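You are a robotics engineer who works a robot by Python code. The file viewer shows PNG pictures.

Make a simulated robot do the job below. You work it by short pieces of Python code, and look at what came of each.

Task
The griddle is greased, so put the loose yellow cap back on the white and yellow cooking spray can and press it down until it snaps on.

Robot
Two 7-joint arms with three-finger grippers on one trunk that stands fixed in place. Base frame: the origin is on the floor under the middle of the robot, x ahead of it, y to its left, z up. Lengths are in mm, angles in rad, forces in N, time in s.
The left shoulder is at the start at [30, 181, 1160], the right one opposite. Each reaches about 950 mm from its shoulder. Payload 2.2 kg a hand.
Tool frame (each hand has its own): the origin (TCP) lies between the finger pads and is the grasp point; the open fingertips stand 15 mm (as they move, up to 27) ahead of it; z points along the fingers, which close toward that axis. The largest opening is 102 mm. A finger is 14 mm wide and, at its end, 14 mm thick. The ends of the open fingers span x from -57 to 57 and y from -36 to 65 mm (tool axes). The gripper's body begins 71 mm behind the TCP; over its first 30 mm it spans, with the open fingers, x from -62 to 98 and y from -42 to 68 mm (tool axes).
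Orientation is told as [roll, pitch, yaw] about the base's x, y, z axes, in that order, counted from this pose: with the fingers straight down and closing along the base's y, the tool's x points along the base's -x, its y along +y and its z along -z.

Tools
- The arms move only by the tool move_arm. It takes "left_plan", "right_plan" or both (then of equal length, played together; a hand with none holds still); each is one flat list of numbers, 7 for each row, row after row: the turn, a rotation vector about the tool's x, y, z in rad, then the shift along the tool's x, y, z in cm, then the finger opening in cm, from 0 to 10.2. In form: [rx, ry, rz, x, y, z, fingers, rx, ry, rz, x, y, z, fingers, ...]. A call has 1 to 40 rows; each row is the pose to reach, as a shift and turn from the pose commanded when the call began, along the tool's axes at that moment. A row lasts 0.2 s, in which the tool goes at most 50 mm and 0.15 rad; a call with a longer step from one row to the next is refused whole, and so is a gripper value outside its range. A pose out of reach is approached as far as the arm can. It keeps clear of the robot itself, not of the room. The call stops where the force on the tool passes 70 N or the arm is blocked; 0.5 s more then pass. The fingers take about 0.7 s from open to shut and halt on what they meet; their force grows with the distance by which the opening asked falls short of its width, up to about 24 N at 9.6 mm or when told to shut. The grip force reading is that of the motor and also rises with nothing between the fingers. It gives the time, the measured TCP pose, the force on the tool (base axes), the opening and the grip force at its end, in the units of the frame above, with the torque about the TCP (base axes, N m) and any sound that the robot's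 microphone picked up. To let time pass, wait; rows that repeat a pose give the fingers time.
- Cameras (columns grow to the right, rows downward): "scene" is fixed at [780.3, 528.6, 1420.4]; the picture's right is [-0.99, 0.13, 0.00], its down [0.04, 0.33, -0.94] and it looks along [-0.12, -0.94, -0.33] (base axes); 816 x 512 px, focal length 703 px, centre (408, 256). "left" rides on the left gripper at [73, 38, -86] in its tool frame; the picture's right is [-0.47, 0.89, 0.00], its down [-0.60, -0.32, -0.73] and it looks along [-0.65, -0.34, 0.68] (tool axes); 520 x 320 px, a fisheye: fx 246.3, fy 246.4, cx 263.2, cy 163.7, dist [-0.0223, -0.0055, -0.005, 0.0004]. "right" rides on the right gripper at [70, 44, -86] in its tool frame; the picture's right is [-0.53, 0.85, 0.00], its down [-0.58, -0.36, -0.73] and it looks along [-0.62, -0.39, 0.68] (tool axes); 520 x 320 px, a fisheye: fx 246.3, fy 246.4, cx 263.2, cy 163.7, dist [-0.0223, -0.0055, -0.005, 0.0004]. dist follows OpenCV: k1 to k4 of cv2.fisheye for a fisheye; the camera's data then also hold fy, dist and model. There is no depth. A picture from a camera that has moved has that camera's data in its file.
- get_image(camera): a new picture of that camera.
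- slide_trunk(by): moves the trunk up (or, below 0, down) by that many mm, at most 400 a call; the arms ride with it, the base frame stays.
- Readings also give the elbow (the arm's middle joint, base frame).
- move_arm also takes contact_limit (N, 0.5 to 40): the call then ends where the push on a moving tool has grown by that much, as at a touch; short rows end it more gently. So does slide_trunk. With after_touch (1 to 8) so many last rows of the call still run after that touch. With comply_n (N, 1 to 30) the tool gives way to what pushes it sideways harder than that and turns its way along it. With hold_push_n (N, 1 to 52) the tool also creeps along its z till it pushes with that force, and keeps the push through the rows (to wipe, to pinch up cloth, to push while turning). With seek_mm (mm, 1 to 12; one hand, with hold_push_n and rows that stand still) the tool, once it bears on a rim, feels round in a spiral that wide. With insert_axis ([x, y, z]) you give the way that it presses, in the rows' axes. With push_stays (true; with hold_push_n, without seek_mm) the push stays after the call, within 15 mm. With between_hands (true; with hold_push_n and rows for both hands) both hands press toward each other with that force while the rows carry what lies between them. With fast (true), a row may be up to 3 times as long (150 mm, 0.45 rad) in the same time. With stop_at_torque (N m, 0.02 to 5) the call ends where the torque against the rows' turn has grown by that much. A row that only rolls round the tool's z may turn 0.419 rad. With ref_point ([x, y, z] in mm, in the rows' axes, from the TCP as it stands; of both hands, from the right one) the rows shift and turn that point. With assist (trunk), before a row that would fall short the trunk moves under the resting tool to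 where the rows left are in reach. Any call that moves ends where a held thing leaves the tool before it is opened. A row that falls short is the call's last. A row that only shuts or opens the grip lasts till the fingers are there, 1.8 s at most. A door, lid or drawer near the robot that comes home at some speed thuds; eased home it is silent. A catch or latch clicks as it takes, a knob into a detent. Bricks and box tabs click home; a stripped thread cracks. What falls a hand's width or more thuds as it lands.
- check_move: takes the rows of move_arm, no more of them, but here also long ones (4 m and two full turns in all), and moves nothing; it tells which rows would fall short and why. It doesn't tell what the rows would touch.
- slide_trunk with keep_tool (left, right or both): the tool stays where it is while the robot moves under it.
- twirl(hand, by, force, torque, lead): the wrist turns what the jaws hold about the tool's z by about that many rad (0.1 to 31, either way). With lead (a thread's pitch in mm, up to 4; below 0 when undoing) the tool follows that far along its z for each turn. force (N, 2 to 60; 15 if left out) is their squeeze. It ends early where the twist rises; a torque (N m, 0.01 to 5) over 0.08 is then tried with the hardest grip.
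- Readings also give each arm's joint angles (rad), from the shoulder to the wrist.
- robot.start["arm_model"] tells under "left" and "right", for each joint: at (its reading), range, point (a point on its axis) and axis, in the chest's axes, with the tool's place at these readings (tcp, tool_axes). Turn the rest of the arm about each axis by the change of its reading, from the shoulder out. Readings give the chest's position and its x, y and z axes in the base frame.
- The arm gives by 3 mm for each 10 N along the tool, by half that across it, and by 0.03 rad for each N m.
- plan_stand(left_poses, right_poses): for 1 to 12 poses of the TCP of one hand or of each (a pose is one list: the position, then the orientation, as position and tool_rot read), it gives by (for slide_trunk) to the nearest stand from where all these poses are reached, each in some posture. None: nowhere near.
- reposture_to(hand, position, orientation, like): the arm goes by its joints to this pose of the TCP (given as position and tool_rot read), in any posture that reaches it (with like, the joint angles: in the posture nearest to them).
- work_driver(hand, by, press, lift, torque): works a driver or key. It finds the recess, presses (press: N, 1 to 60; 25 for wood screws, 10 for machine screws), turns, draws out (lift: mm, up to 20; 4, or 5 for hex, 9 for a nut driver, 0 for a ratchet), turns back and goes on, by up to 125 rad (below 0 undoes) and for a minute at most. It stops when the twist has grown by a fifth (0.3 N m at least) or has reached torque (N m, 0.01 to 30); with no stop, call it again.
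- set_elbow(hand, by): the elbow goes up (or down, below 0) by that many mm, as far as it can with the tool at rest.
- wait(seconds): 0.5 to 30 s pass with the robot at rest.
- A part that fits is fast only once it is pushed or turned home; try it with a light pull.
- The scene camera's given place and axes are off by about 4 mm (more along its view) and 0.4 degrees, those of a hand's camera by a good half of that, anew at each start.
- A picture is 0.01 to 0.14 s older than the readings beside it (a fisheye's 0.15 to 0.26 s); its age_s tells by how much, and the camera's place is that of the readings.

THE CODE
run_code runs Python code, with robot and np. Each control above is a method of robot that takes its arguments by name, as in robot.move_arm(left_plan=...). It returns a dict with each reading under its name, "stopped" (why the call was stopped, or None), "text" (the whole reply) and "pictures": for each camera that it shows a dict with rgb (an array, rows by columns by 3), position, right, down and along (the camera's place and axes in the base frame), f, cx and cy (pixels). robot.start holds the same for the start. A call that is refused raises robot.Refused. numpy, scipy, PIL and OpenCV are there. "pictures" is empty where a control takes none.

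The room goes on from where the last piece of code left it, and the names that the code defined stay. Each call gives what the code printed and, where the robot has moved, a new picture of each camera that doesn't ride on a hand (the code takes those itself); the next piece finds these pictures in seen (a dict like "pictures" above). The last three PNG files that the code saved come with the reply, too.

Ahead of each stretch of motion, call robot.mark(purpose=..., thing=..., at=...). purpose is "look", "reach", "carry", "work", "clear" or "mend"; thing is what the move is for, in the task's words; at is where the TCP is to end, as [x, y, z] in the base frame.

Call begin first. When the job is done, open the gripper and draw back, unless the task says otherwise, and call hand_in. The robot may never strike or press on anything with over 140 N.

Request:
begin()

```text
The code runs in /workdir/runs/start0.
clock: 0.0
left_position: [587.3, 33.6, 1226.4]
left_tool_rot: [0.002, 0.004, 0.001]
left_force: [1.0, 0.1, -0.1]
left_ft_torque: [0.01, 0.0, -0.04]
left_gripper_width: 100.0
left_gripper_force: 0.1
left_joint angles: [-0.407, 0.649, 0.007, 1.154, -0.323, 1.478, 0.461]
left_elbow: [265.7, 178.3, 1449.6]
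right_position: [473.9, -436.1, 1268.3]
right_tool_rot: [0.002, 0.001, 0.001]
right_force: [-0.1, -0.6, 0.7]
right_ft_torque: [-0.02, 0.0, 0.03]
right_gripper_width: 99.8
right_gripper_force: 0.0
right_joint angles: [0.269, 0.119, 0.171, 1.239, -0.337, 1.517, -0.267]
right_elbow: [140.7, -328.7, 1483.9]
trunk travel left (down, up): [-244.0, 296.0]
chest position: [4.0, -1.1, 1159.1]
chest axes: [[1.0, -0.0002, -0.0031], [0.0002, 1.0, 0.0012], [0.0031, -0.0012, 1.0]]
at 0 s; pictures: scene
```

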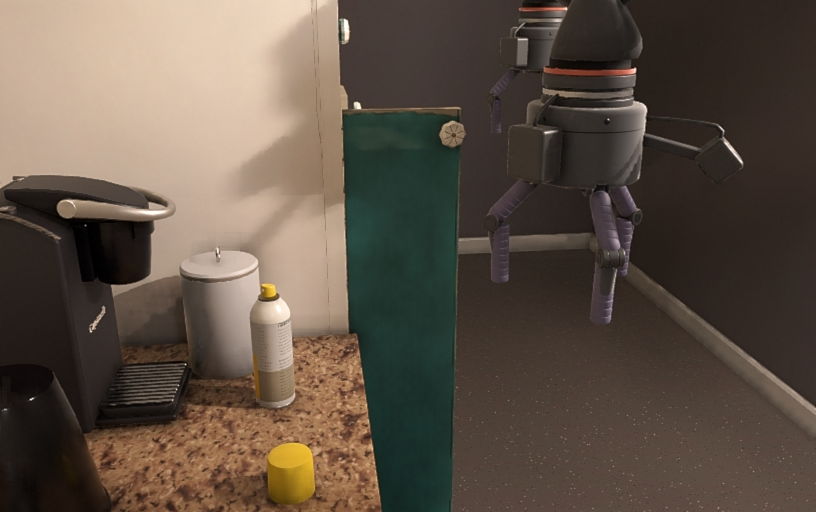

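```python
from PIL import Image
import cv2
print(robot.start.keys())
print(robot.start['arm_model'])
P={}
for c in ['scene','left','right']:
    r=robot.get_image(camera=c)
    p=r['pictures'][c]; P[c]=p
    print(c,{k:v for k,v in p.items() if k!='rgb'})
    im=Image.fromarray(p['rgb']); im.resize((im.width*2,im.height*2),Image.LANCZOS).save(c+'.png')
```

```text
dict_keys(['stopped', 'text', 'clock', 'left_position', 'left_tool_rot', 'left_force', 'left_ft_torque', 'left_gripper_width', 'left_gripper_force', 'left_joint angles', 'left_elbow', 'right_position', 'right_tool_rot', 'right_force', 'right_ft_torque', 'right_gripper_width', 'right_gripper_force', 'right_joint angles', 'right_elbow', 'trunk travel left (down, up)', 'chest position', 'chest axes', 'pictures', 'arm_model'])
{'left': {'at': [-0.40701, 0.64839, 0.0075, 1.15279, -0.32236, 1.47917, 0.46007], 'range': [[-2.25147, 2.25147], [-1.46608, 2.05949], [-0.45379, 1.65806], [0.03491, 2.56563], [-2.86234, 2.86234], [-2.00713, 2.00713], [-3.00197, 3.00197]], 'point': [[26.9, 125.0, -156.1], [26.4, 182.7, 1.2], [129.8, 192.0, 157.0], [261.8, 181.4, 294.6], [368.7, 141.9, 321.0], [578.5, 37.9, 300.8], [578.9, 37.8, 230.8]], 'axis': [[-0.0029, 0.3441, 0.939], [0.3969, 0.8622, -0.3147], [0.3969, 0.8622, -0.3147], [0.3969, 0.8622, -0.3147], [-0.8927, 0.4424, 0.0862], [0.4441, 0.896, 0.001], [-0.0053, 0.0015, 1.0]], 'slides': [False, False, False, False, False, False, False], 'tcp': [579.7, 37.6, 72.3], 'tool_axes': [[-1.0, 0.0002, -0.0053], [0.0002, 1.0, -0.0015], [0.0053, -0.0015, -1.0]]}, 'right': {'at': [0.2693, 0.11868, 0.17104, 1.23988, -0.33702, 1.51617, -0.26721], 'range': [[-2.25147, 2.25147], [-1.46608, 2.05949], [-0.45379, 1.65806], [0.03491, 2.56563], [-2.86234, 2.86234], [-2.00713, 2.00713], [-3.00197, 3.00197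]], 'point': [[26.9, -122.6, -155.8], [26.4, -179.8, 1.6], [47.2, -248.9, 174.4], [133.4, -329.0, 324.9], [238.4, -370.7, 355.3], [464.8, -432.7, 343.7], [465.1, -432.8, 273.7]], 'axis': [[0.0029, 0.3417, -0.9398], [0.265, 0.9059, 0.3303], [0.265, 0.9059, 0.3303], [0.265, 0.9059, 0.3303], [0.9633, -0.2639, -0.0492], [0.2642, 0.9645, 0.0], [0.0052, -0.0014, -1.0]], 'slides': [False, False, False, False, False, False, False], 'tcp': [465.9, -433.1, 115.2], 'tool_axes': [[-1.0, 0.0002, -0.0052], [0.0002, 1.0, -0.0014], [0.0052, -0.0014, -1.0]]}}
scene {'position': array([ 780.3,  528.6, 1420.4]), 'right': array([-0.9919,  0.1272,  0.    ]), 'down': array([ 0.0417,  0.3251, -0.9448]), 'along': array([-0.1201, -0.9371, -0.3278]), 'f': 703.4, 'cx': 408.0, 'cy': 256.0, 'age_s': 0.117}
left {'position': array([ 515. ,   72.7, 1312.2]), 'right': array([4.649e-01, 8.853e-01, 1.000e-04]), 'down': array([ 0.6045, -0.3175,  0.7306]), 'along': array([ 0.6468, -0.3397, -0.6828]), 'f': 246.3, 'cx': 263.2, 'cy': 163.7, 'fy': 246.4, 'dist': array([-0.0223, -0.0055, -0.005 ,  0.0004]), 'model': 'fisheye', 'age_s': 0.228}
right {'position': array([ 404.1, -393.2, 1353. ]), 'right': array([ 0.5345,  0.8452, -0.0014]), 'down': array([ 0.5783, -0.3645,  0.7299]), 'along': array([ 0.6164, -0.3909, -0.6836]), 'f': 246.3, 'cx': 263.2, 'cy': 163.7, 'fy': 246.4, 'dist': array([-0.0223, -0.0055, -0.005 ,  0.0004]), 'model': 'fisheye', 'age_s': 0.202}
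at 0 s; pictures: scene.png, left.png, right.png
```

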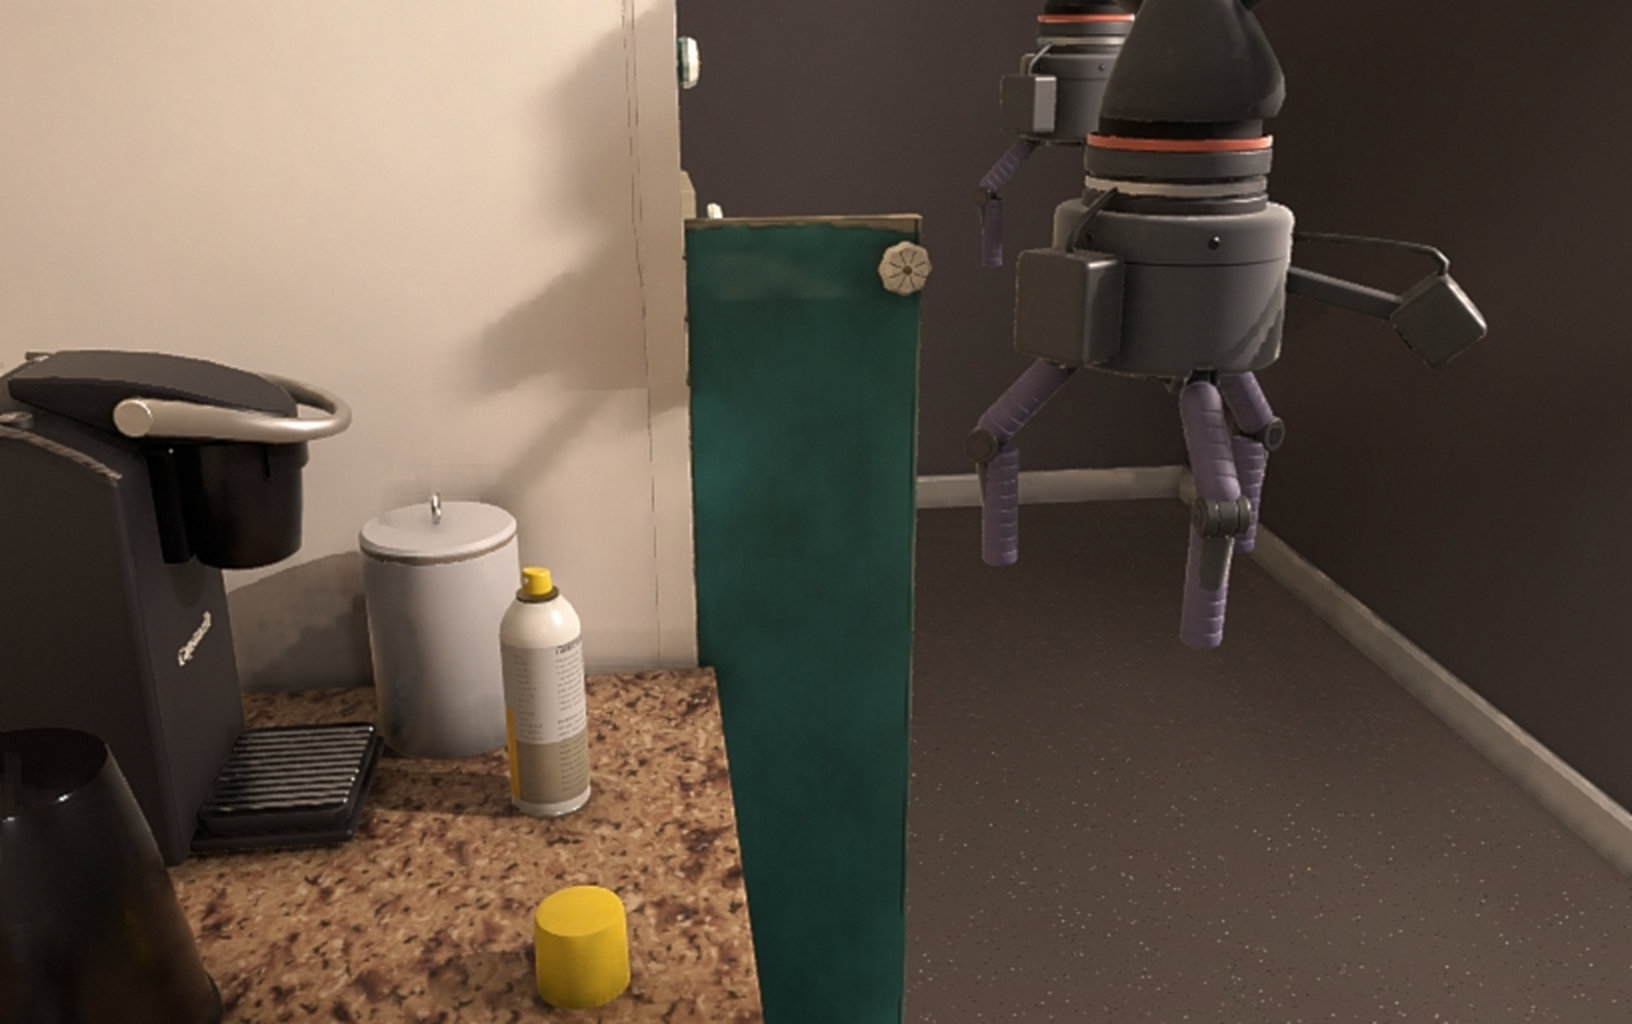

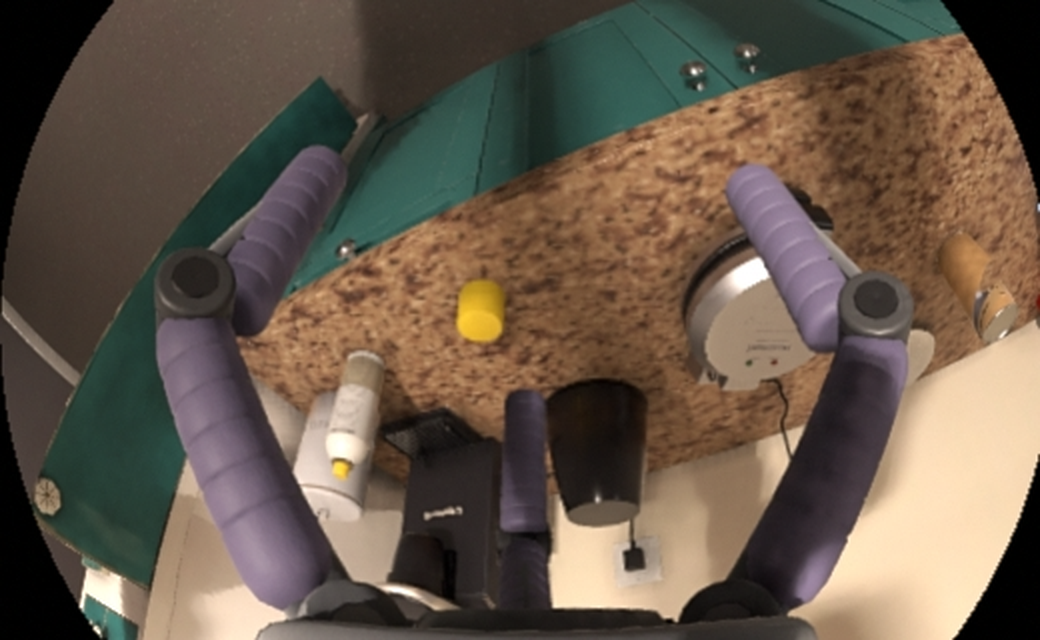

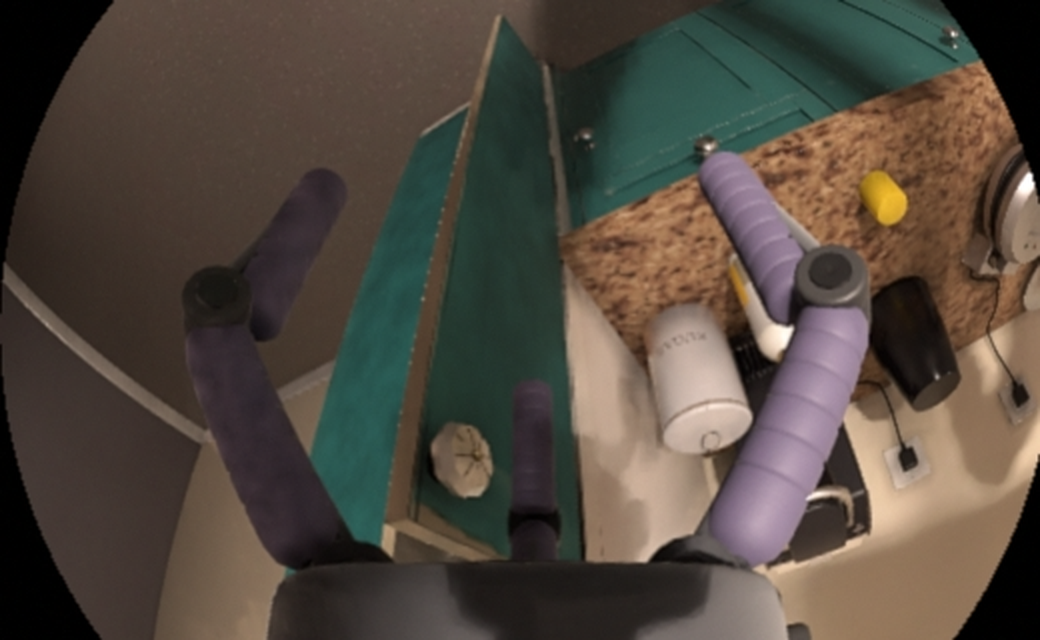

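```python
def ray(p,u,v):
    if p.get('model')=='fisheye':
        K=np.array([[p['f'],0,p['cx']],[0,p['fy'],p['cy']],[0,0,1.]])
        x=(u-p['cx'])/p['f']; y=(v-p['cy'])/p['fy']
        td=np.hypot(x,y); k=p['dist']; t=td
        for i in range(30):
            f=t*(1+k[0]*t**2+k[1]*t**4+k[2]*t**6+k[3]*t**8)-td
            df=1+3*k[0]*t**2+5*k[1]*t**4+7*k[2]*t**6+9*k[3]*t**8
            t-=f/df
        d=np.array([np.sin(t)*x/max(td,1e-9),np.sin(t)*y/max(td,1e-9),np.cos(t)])
    else:
        d=np.array([(u-p['cx'])/p['f'],(v-p['cy'])/p['f'],1.]); d/=np.linalg.norm(d)
    w=d[0]*p['right']+d[1]*p['down']+d[2]*p['along']
    return np.array(p['position'],float), w/np.linalg.norm(w)
def proj(p,X):
    X=np.atleast_2d(X)-p['position']
    x=X@p['right'];y=X@p['down'];z=X@p['along']
    if p.get('model')=='fisheye':
        r=np.hypot(x,y); t=np.arctan2(r,z); k=p['dist']
        td=t*(1+k[0]*t**2+k[1]*t**4+k[2]*t**6+k[3]*t**8)
        return np.stack([p['cx']+p['f']*td*x/r,p['cy']+p['fy']*td*y/r],1)
    return np.stack([p['cx']+p['f']*x/z,p['cy']+p['f']*y/z],1)
def tri(rs):
    A=np.zeros((3,3));b=np.zeros(3)
    for o,d in rs:
        M=np.eye(3)-np.outer(d,d);A+=M;b+=M@o
    X=np.linalg.solve(A,b)
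    return X,[float(np.linalg.norm(np.cross(X-o,d))) for o,d in rs]
def onz(r,z):
    o,d=r; return o+d*(z-o[2])/d[2]
from PIL import ImageDraw
def crop(p,box,s,name,pts=None,grid=10):
    im=Image.fromarray(p['rgb']).crop(box); im=im.resize((im.width*s,im.height*s),Image.BICUBIC)
    d=ImageDraw.Draw(im)
    for u in range((box[0]//grid+1)*grid,box[2],grid):
        x=(u-box[0]+.5)*s; d.line([x,0,x,6],fill=(0,255,255)); d.text((x+2,6),str(u),fill=(0,255,255))
    for v in range((box[1]//grid+1)*grid,box[3],grid):
        y=(v-box[1]+.5)*s; d.line([0,y,6,y],fill=(0,255,255)); d.text((8,y-4),str(v),fill=(0,255,255))
    if pts is not None:
        for (u,v) in pts:
            x=(u-box[0]+.5)*s;y=(v-box[1]+.5)*s; d.ellipse([x-1,y-1,x+1,y+1],fill=(255,0,0))
    im.save(name); return im
crop(P['scene'],(230,270,340,512),6,'a.png')
crop(P['left'],(140,125,270,260),8,'b.png')
crop(P['right'],(350,70,470,200),8,'c.png')
print('cap top',tri([ray(P['scene'],290.5,455),ray(P['left'],240,162),ray(P['right'],445,104)]))
print('nozzle top',tri([ray(P['scene'],268,286),ray(P['left'],170,236)]))
```

```text
cap top (array([ 827.26039076, -153.02293618,  948.83939661]), [3.2558421111148967, 5.045092862820749, 3.9429166410602137])
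nozzle top (array([ 853.24183041, -348.31004242, 1079.07135029]), [0.9871869865593415, 0.9871869865594636])
at 0 s; pictures: a.png, b.png, c.png
```

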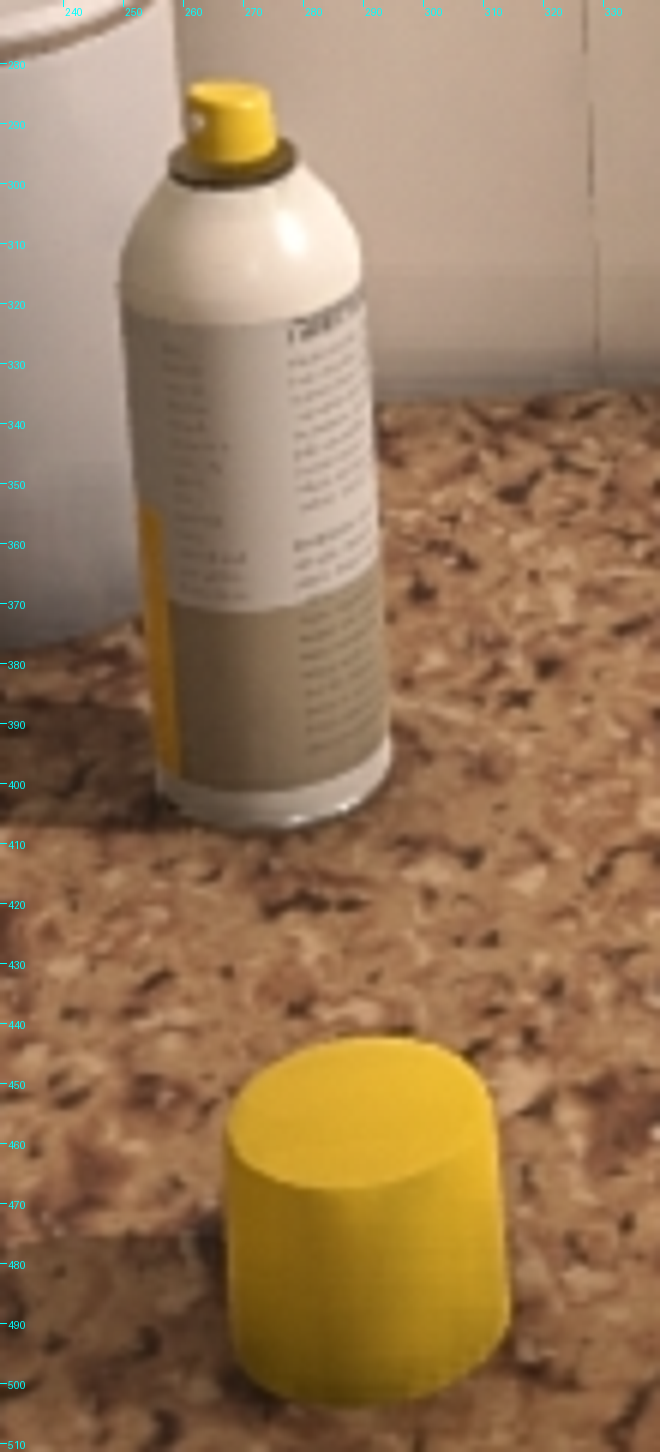

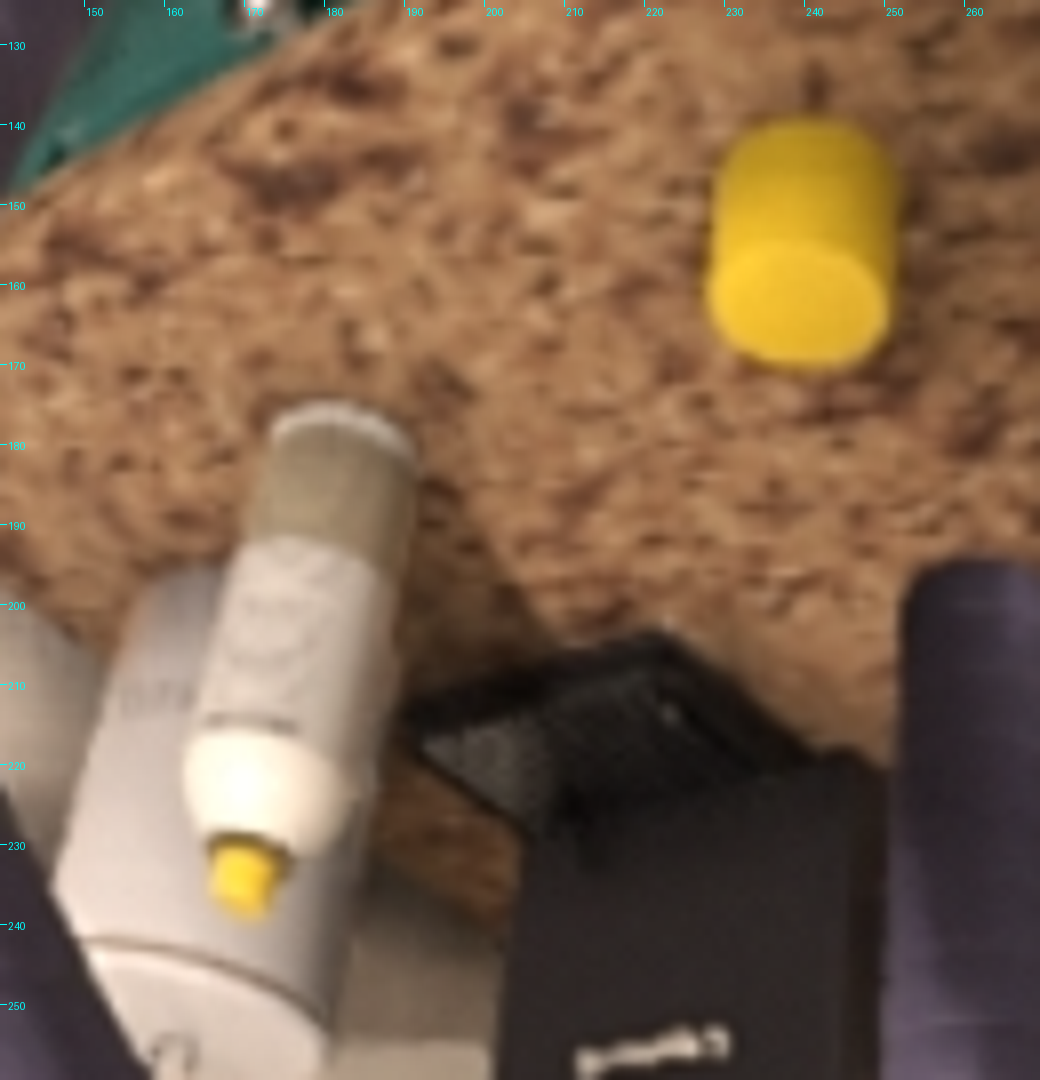

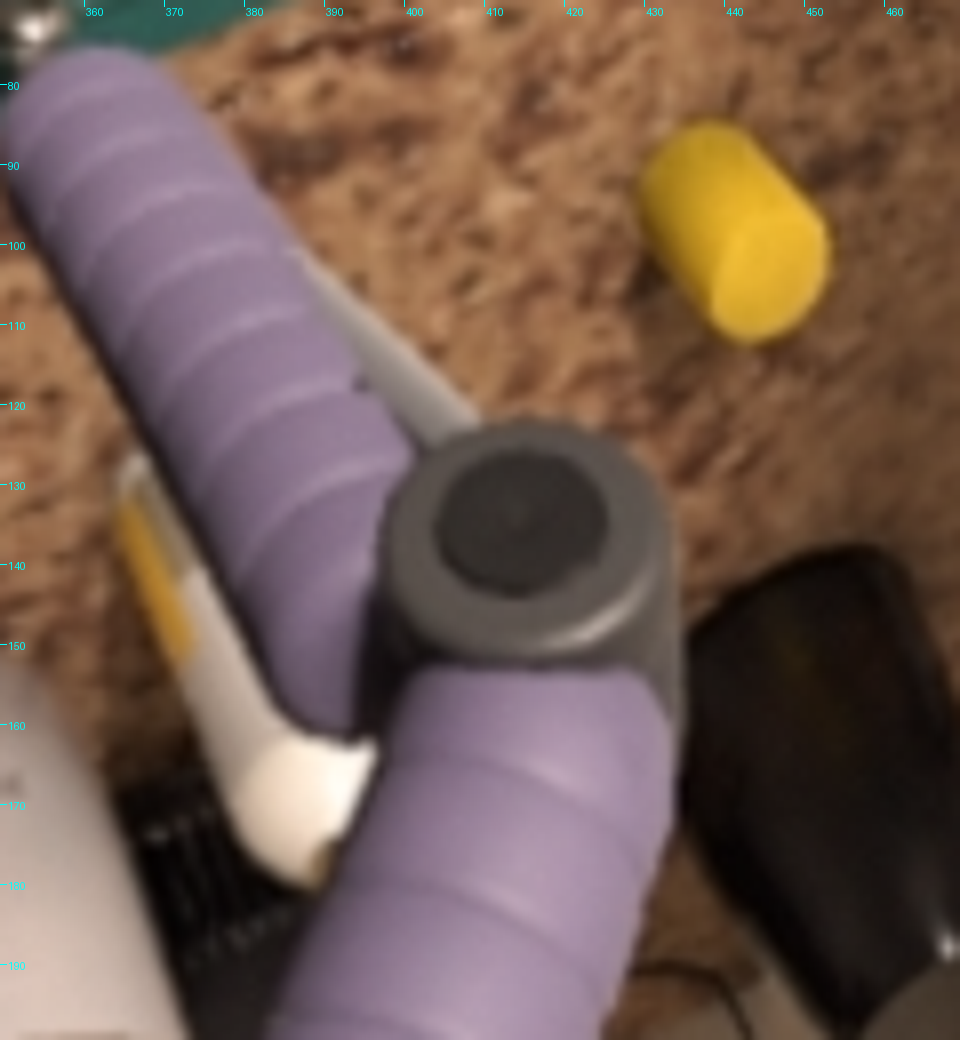

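```python
from scipy.spatial.transform import Rotation as Rot
R0=np.diag([-1.,1,-1])
def rpy2R(r): return Rot.from_euler('xyz',r).as_matrix()@R0
def R2rpy(R): return Rot.from_matrix(R@R0.T).as_euler('xyz')
def tiltR(az,th,roll=0):
    # tool z leans outward (toward azimuth az) by th; roll about tool z
    return Rot.from_euler('z',az).as_matrix()@Rot.from_euler('y',-th).as_matrix()@R0@Rot.from_euler('z',roll).as_matrix()
print(tiltR(0,.5))
for name,X in [('cap',[827,-153,935]),('can',[853,-348,1075])]:
    az=np.arctan2(X[1]+181,X[0]-30)
    for th in [0,10,15,20,25,30,33,36,40,45]:
        R=tiltR(az,np.radians(th))
        try:
            r=robot.plan_stand(right_poses=[list(map(float,X))+list(map(float,R2rpy(R)))])
            print(name,th,r.get('by'),r['text'][:200])
        except Exception as e: print(name,th,e)
S=P['scene'];L=P['left'];Rr=P['right']
print('can base',tri([ray(S,275,398),ray(L,182,181.5)]))
print('cap base',tri([ray(S,291.5,490),ray(L,240.5,147.5),ray(Rr,437.5,94)]))
print('canister ring',tri([ray(S,218,253),ray(L,161,257),ray(Rr,355,221)]))
print('door knob',tri([ray(S,453,134),ray(L,24,248),ray(Rr,234,229)]))
print('door top outer',tri([ray(S,460,108),ray(Rr,205,259)]))
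print('counter corner',tri([ray(S,357,334),ray(Rr,280,119)]))
```

```text
[[-0.87758256  0.          0.47942554]
 [ 0.          1.          0.        ]
 [-0.47942554  0.         -0.87758256]]
cap 0 None by: None
cap 10 None by: None
cap 15 None by: None
cap 20 None by: None
cap 25 None by: None
cap 30 0.0 by: 0.0
cap 33 0.0 by: 0.0
cap 36 0.0 by: 0.0
cap 40 0.0 by: 0.0
cap 45 0.0 by: 0.0
can 0 None by: None
can 10 None by: None
can 15 None by: None
can 20 None by: None
can 25 None by: None
can 30 None by: None
can 33 None by: None
can 36 None by: None
can 40 None by: None
can 45 0.0 by: 0.0
can base (array([ 855.37733865, -354.31009051,  909.95774089]), [0.7477548688308655, 0.7477548688306649])
cap base (array([ 827.13302512, -151.49853055,  905.12160868]), [1.2642870886425241, 2.035031306768216, 1.8989871313643993])
canister ring (array([ 931.88560582, -470.48343381, 1085.73522275]), [2.0565545015792, 2.1849137157920744, 3.7444118998423694])
door knob (array([ 574.52458111, -534.44168863, 1241.40628606]), [2.1118417150372983, 2.5055440078103177, 3.911519871441154])
door top outer (array([ 558.90292538, -555.51624163, 1276.19927396]), [3.9508095543975994, 3.950809554398032])
counter corner (array([ 719.95598334, -546.0079369 ,  900.86898472]), [11.862263610836134, 11.862263610836173])
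at 0 s; pictures: scene
```

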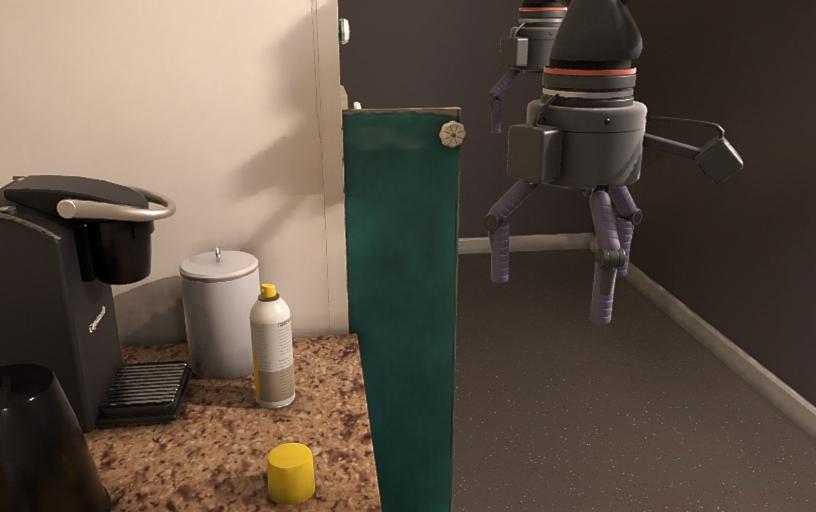

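```python
from scipy.optimize import least_squares
from scipy import ndimage as ndi
def yellow_contour(p,seed,up=4,thr=0.5,box=None):
    rgb=p['rgb'].astype(float)
    u,v=seed
    x0,y0,x1,y1=box
    sub=cv2.resize(rgb[y0:y1,x0:x1],None,fx=up,fy=up,interpolation=cv2.INTER_CUBIC)
    s=(sub[...,1]-sub[...,2])/(sub[...,1]+8)
    m=(s>thr)&(sub[...,1]>0.62*sub[...,0])&(sub[...,1]>45)
    m=ndi.binary_opening(m,iterations=up)
    lab,n=ndi.label(m); m=ndi.binary_fill_holes(lab==lab[int((v-y0)*up),int((u-x0)*up)])
    c=max(cv2.findContours(m.astype(np.uint8),cv2.RETR_EXTERNAL,cv2.CHAIN_APPROX_NONE)[0],key=len)[:,0,:]
    return (c[::up]+.5)/up-.5+[x0,y0]
A=np.linspace(0,2*np.pi,90,endpoint=False)
def circ(x,y,z,r): return np.stack([x+r*np.cos(A),y+r*np.sin(A),np.full_like(A,z)],1)
def hull_res(p,X,c):
    h=cv2.convexHull(proj(p,X).astype(np.float32),returnPoints=False)[:,0]
    q=proj(p,X)[h]; e=np.roll(q,-1,0)-q; n=np.stack([e[:,1],-e[:,0]],1); n/=np.linalg.norm(n,axis=1)[:,None]+1e-12
    if ((q-q.mean(0))*n).sum()<0:n=-n
    return ((c[:,None,:]-q[None])*n[None]).sum(2).max(1)
cs={'scene':yellow_contour(S,(290,470),box=(255,430,330,512),thr=.55),'left':yellow_contour(L,(240,155),box=(215,125,265,185),thr=.55),'right':yellow_contour(Rr,(442,98),box=(415,70,470,125),thr=.55)}
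def f(q):
    x,y,z0,H,r0,r1=q[:6]
    X=np.vstack([circ(x,y,z0,r0),circ(x,y,z0+H,r1)])
    out=[]
    for i,k in enumerate(cs):
        out.append(hull_res(P[k],X,cs[k]+q[6+2*i:8+2*i]))
    out.append(q[6:]/np.array([4,4,1,1,1,1.])*0.5)
    return np.concatenate(out)
s=least_squares(f,[827,-152,902,48,26,25,0,0,0,0,0,0],loss='soft_l1',f_scale=.5)
print(s.x.round(2),np.std(s.fun))
q=s.x
crop(S,(255,430,330,512),10,'a.png',pts=np.vstack([cs['scene'],proj(S,circ(q[0],q[1],q[2]+q[3],q[5]))-q[6:8]]))
print('coffee handle',tri([ray(S,174,208),ray(Rr,415,247)]))
for uv in [(357,335),(368,410),(381,510)]: print(onz(ray(S,*uv),q[2]))
for uv in [(150,146),(240,98),(350,51)]: print(onz(ray(L,*uv),q[2]))
crop(Rr,(330,200,460,300),8,'b.png')
```

```text
[ 8.2106e+02 -1.4652e+02  9.1332e+02  4.4130e+01  2.4910e+01  2.4180e+01
  4.7300e+00 -2.0000e+00 -8.6000e-01 -8.9000e-01  4.1000e+00  6.8000e-01] 0.4169126597100213
coffee handle (array([ 961.38836974, -350.48455527, 1186.93792659]), [2.380524264131299, 2.3805242641310747])
[ 729.46639794 -534.62010293  913.32277693]
[ 728.54978027 -299.52500153  913.32277693]
[729.53853903 -96.43483456 913.32277693]
[ 713.25889893 -335.23630903  913.32277693]
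[711.76996288 -80.09912172 913.32277693]
[709.34874196 140.82101707 913.32277693]
at 0 s; pictures: a.png, b.png
```

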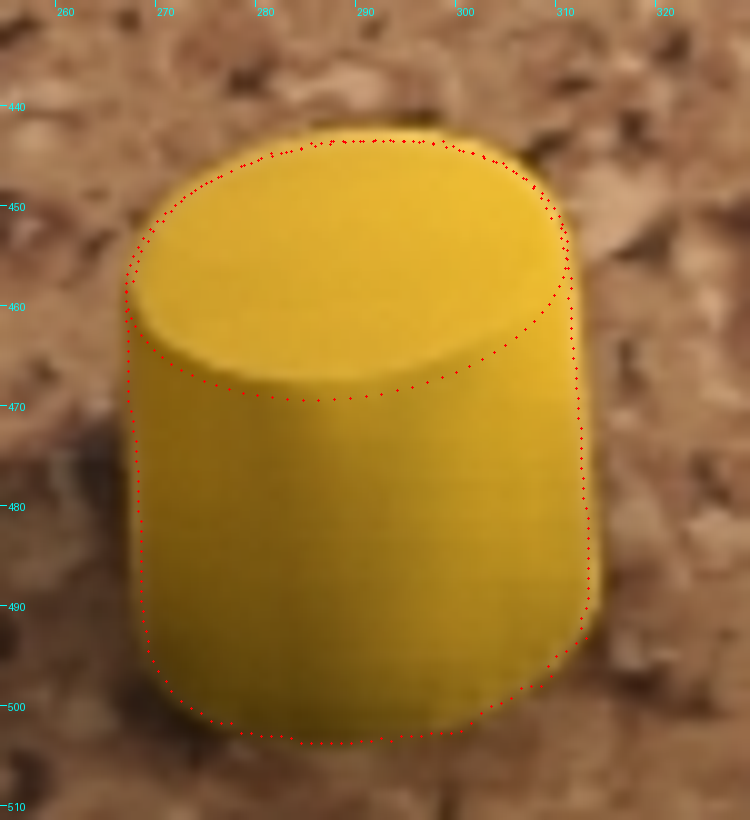

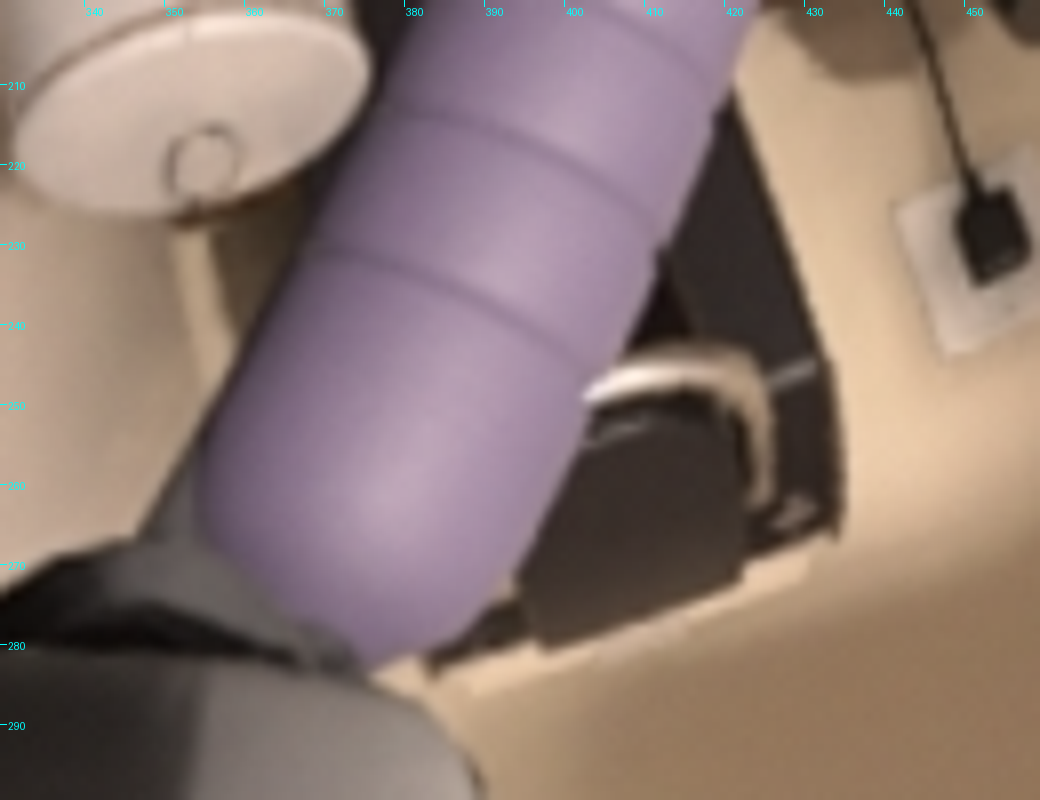

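```python
from scipy.spatial.transform import Slerp
last=robot.start
def cur(r=None):
    r=r or last
    return np.array(r['right_position'],float), rpy2R(r['right_tool_rot'])
def rows(poses,base=None):
    p0,Rb=base or cur()
    out=[]
    for p,R,g in poses:
        out+=list(Rot.from_matrix(Rb.T@R).as_rotvec())+list(Rb.T@(np.array(p)-p0)/10)+[g/10]
    return [float(x) for x in out]
def ease(n): return (1-np.cos(np.pi*np.arange(1,n+1)/n))/2
def bez(ctrl,s):
    c=[np.array(x,float) for x in ctrl]
    while len(c)>1: c=[a*(1-s)+b*s for a,b in zip(c[:-1],c[1:])]
    return c[0]
def path(ctrl,R1,g0,g1,n,base=None):
    p0,Rb=base or cur()
    sl=Slerp([0,1],Rot.from_matrix([Rb,R1]))
    return [(bez([p0]+ctrl,s),sl(min(s,1)).as_matrix(),g0+(g1-g0)*s) for s in ease(n)]
TH=np.radians(48)
Rg=tiltR(0,TH,np.radians(-30)); Rc=tiltR(np.radians(-10),TH,np.radians(-30))
e30=np.array([np.cos(np.pi/6),np.sin(np.pi/6),0])
pinch_t=18.8*e30+np.array([0,0,8.])
Pp=np.array([824,-150,940.])
Tg=Pp-Rg@pinch_t; Tpre=Tg-70*Rg[:,2]
Tcan=np.array([852,-350,1070])-Rc@pinch_t
print(Tg,Tpre,Tcan)
chk=[(Tpre,Rg,88),(Tg,Rg,88),(Tg+[0,0,100],Rg,60),(Tcan+[0,0,70],Rc,60),(Tcan,Rc,60),(Tcan+[12,0,70],Rc,60)]
print(robot.check_move(right_plan=rows(chk))['text'])
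pl=path([Tpre-120*Rg[:,2]+[0,-40,30],Tpre],Rg,100,88,20)
print(max(np.linalg.norm(a[0]-b[0]) for a,b in zip(pl[:-1],pl[1:])))
print(robot.check_move(right_plan=rows(pl))['text'])
# verify finger layout in the right picture
p0,Rb=cur()
pts=[]
for a in (90,-30,210):
    for z in np.linspace(-40,8,9):
        pts.append(p0+Rb@np.array([57*np.cos(np.radians(a)),57*np.sin(np.radians(a)),z]))
crop(Rr,(60,40,460,320),3,'a.png',pts=proj(Rr,np.array(pts)),grid=20)
```

```text
[ 830.6344968  -150.          959.32416757] [ 778.61435901 -150.         1006.16331001] [ 858.53370388 -351.15206828 1089.32416757]
every row is in reach
41.94573195452953
every row is in reach
at 0 s; pictures: scene, a.png
```

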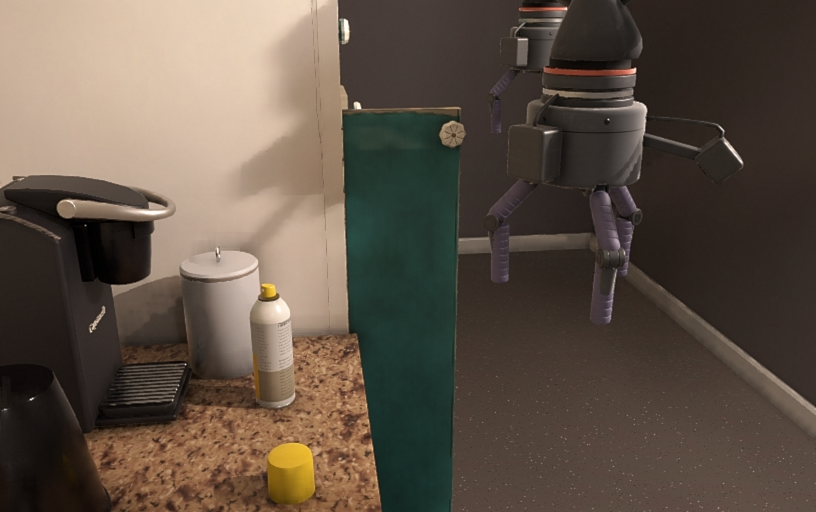

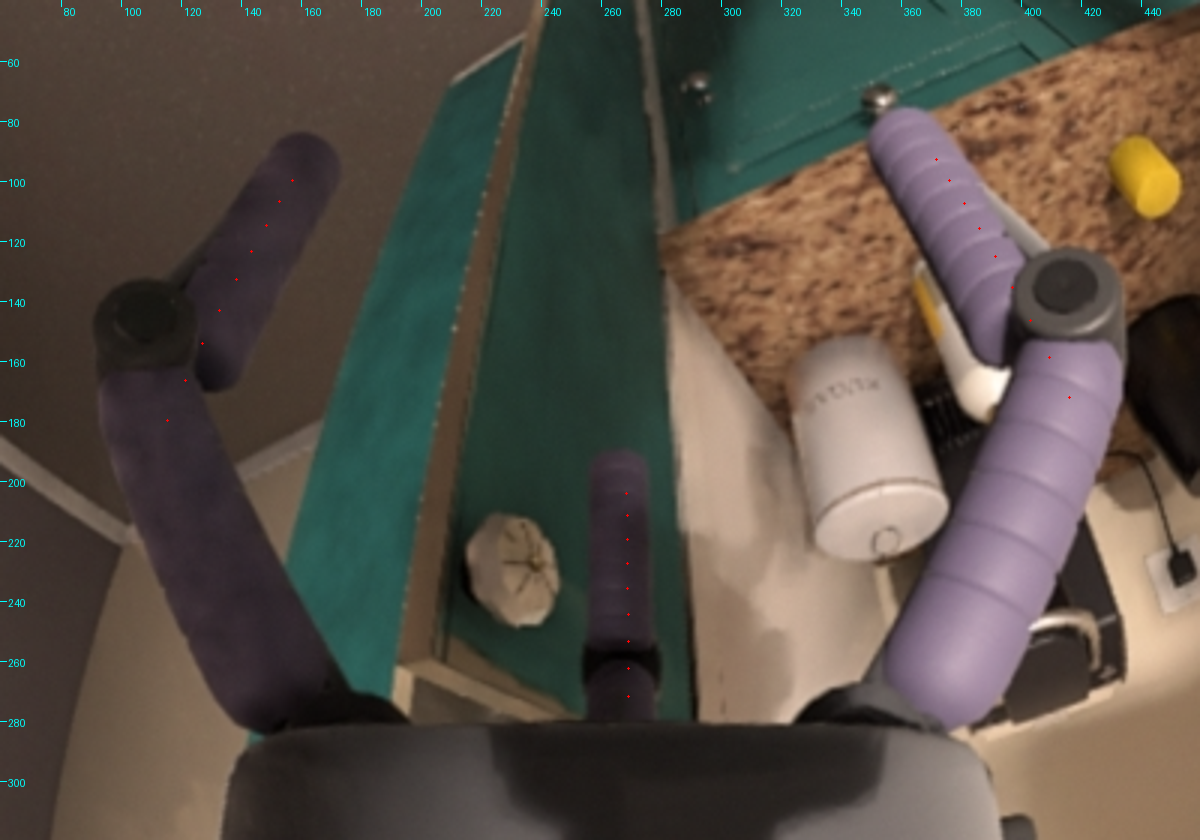

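```python
robot.mark(purpose='reach',thing='yellow cap',at=[float(x) for x in Tg])
last=robot.move_arm(right_plan=rows(pl))
print(last['text']); print(last['pictures'].keys())
def snap(c,name=None,s=2,flip=False):
    p=robot.get_image(camera=c)['pictures'][c]
    if name:
        im=Image.fromarray(p['rgb']); im=im.resize((im.width*s,im.height*s),Image.LANCZOS)
        (im.rotate(180) if flip else im).save(name)
    return p
R1=snap('right','a.png',3); L1=snap('left','b.png'); S1=snap('scene'); st1=last
```

```text
clock: 5.4
left_position: [587.6, 35.5, 1225.8]
left_tool_rot: [0.002, 0.004, 0.001]
left_force: [0.3, 0.6, 0.5]
left_ft_torque: [0.01, 0.0, -0.01]
left_gripper_width: 100.0
left_gripper_force: 0.1
left_joint angles: [-0.408, 0.648, 0.007, 1.154, -0.323, 1.48, 0.461]
left_elbow: [265.5, 181.5, 1450.8]
right_position: [777.9, -149.6, 1007.8]
right_tool_rot: [-0.504, -0.699, 0.709]
right_force: [-0.5, -0.1, 0.5]
right_ft_torque: [-0.05, 0.0, -0.01]
right_gripper_width: 86.6
right_gripper_force: 0.0
right_joint angles: [-0.056, 0.475, 0.864, 0.885, -1.377, 0.281, 0.621]
right_elbow: [305.7, -225.5, 1326.0]
right joints allow a turn about the tool's z of: [3.142, -4.189]
trunk travel left (down, up): [-244.0, 296.0]
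chest position: [4.1, -0.8, 1159.3]
chest axes: [[1.0, 0.0, -0.0037], [0.0, 1.0, 0.0004], [0.0037, -0.0004, 1.0]]
dict_keys([])
at 5 s; pictures: scene, a.png, b.png
```

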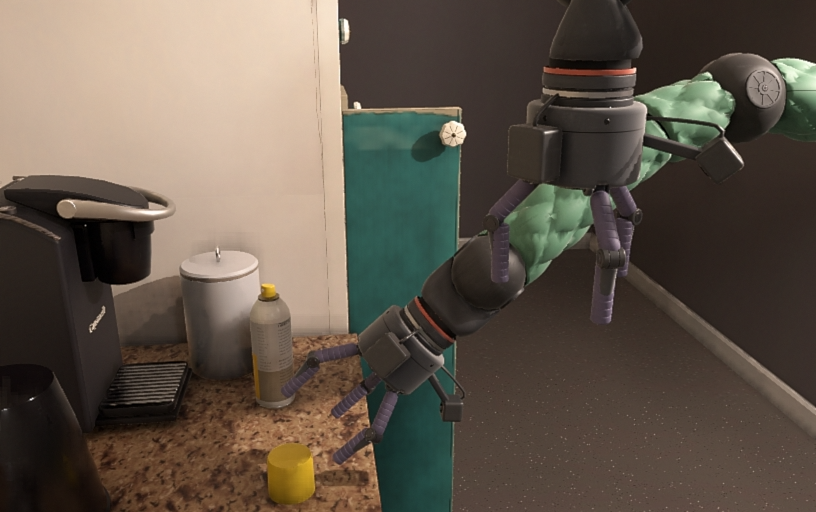

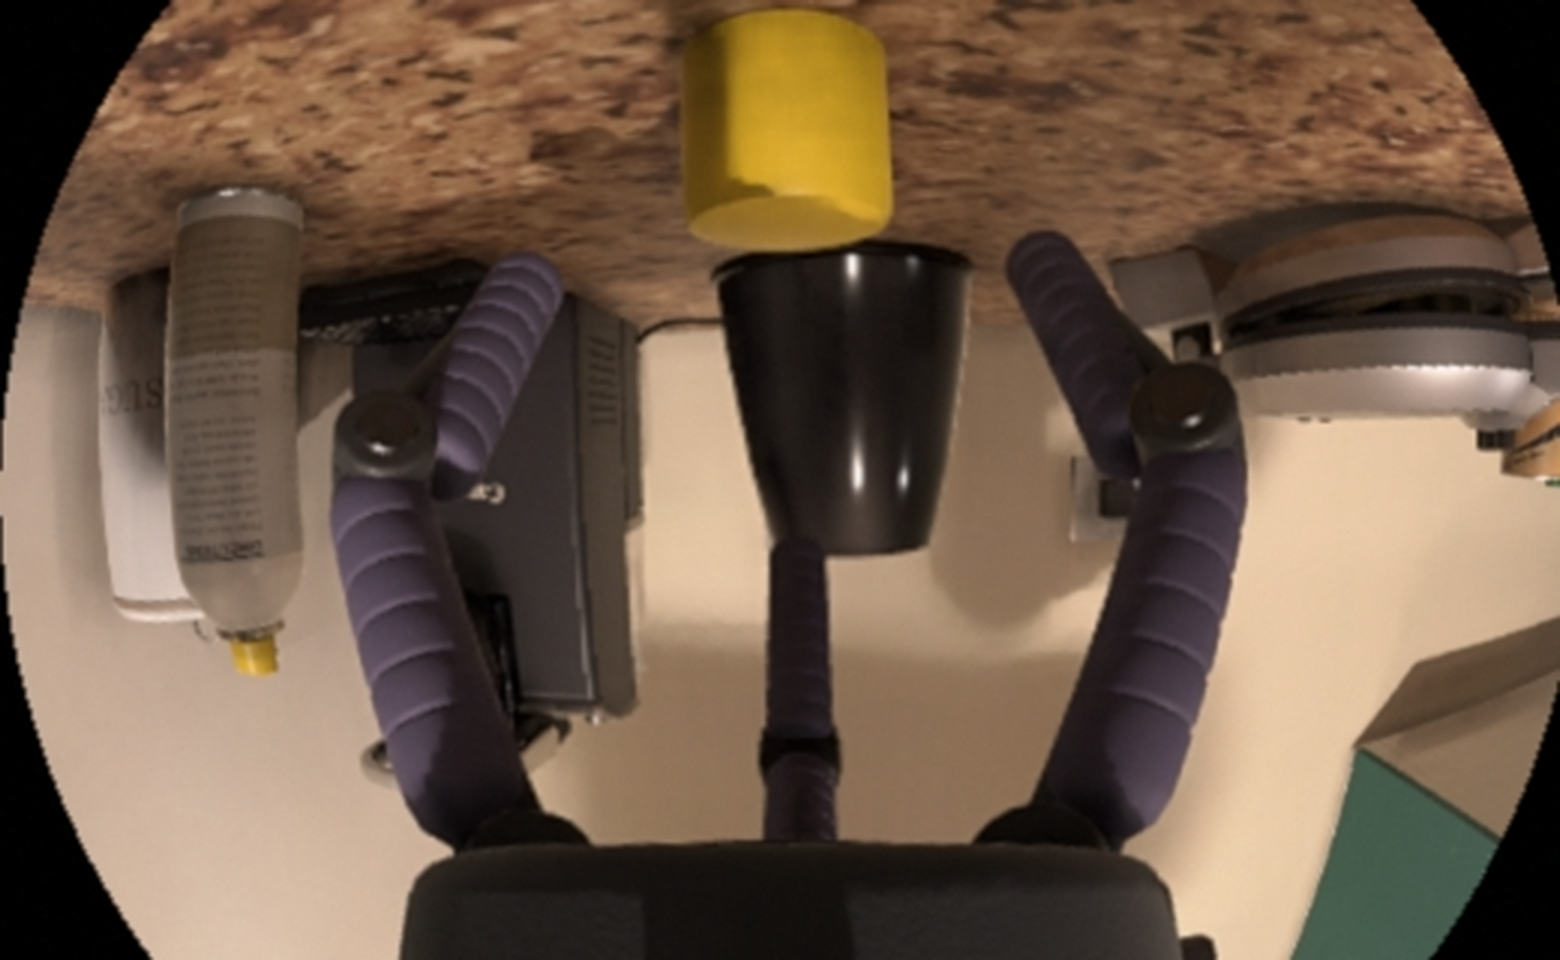

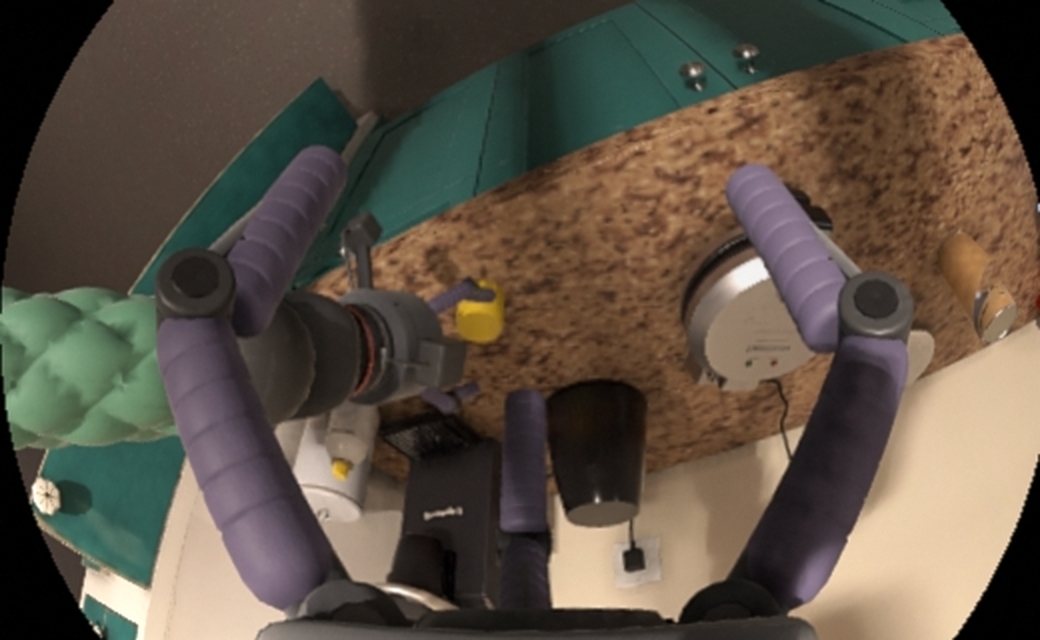

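```python
def fingerpts(st,ztip,zs=None,hand='right',rr=7.,dr=0.):
    p0=np.array(st[hand+'_position'],float);Rb=rpy2R(st[hand+'_tool_rot']); r=st[hand+'_gripper_width']/2+7+dr
    out=[]
    for a in (90,-30,210):
        X=np.vstack([circ(r*np.cos(np.radians(a)),r*np.sin(np.radians(a)),z,rr) for z in (zs or [ztip])])
        out.append(p0+X@Rb.T)
    return out
F=fingerpts(st1,19,[19,-10])
crop(S1,(250,340,410,512),7,'a.png',pts=proj(S1,np.vstack(F)[::4]))
crop(R1,(130,0,400,220),5,'b.png',pts=np.vstack([proj(R1,np.vstack(F)[::3]),proj(R1,circ(824,-150,907,26)),proj(R1,circ(824,-150,954,25))]))
crop(R1,(40,50,130,235),7,'c.png')
print({k:v for k,v in R1.items() if k!='rgb'})
```

```text
{'position': array([ 659.3, -146. , 1003.1]), 'right': array([0.0295, 0.999 , 0.0318]), 'down': array([-0.0877, -0.0292,  0.9958]), 'along': array([ 0.9957, -0.0322,  0.0868]), 'f': 246.3, 'cx': 263.2, 'cy': 163.7, 'fy': 246.4, 'dist': array([-0.0223, -0.0055, -0.005 ,  0.0004]), 'model': 'fisheye', 'age_s': 0.196}
at 5 s; pictures: a.png, b.png, c.png
```

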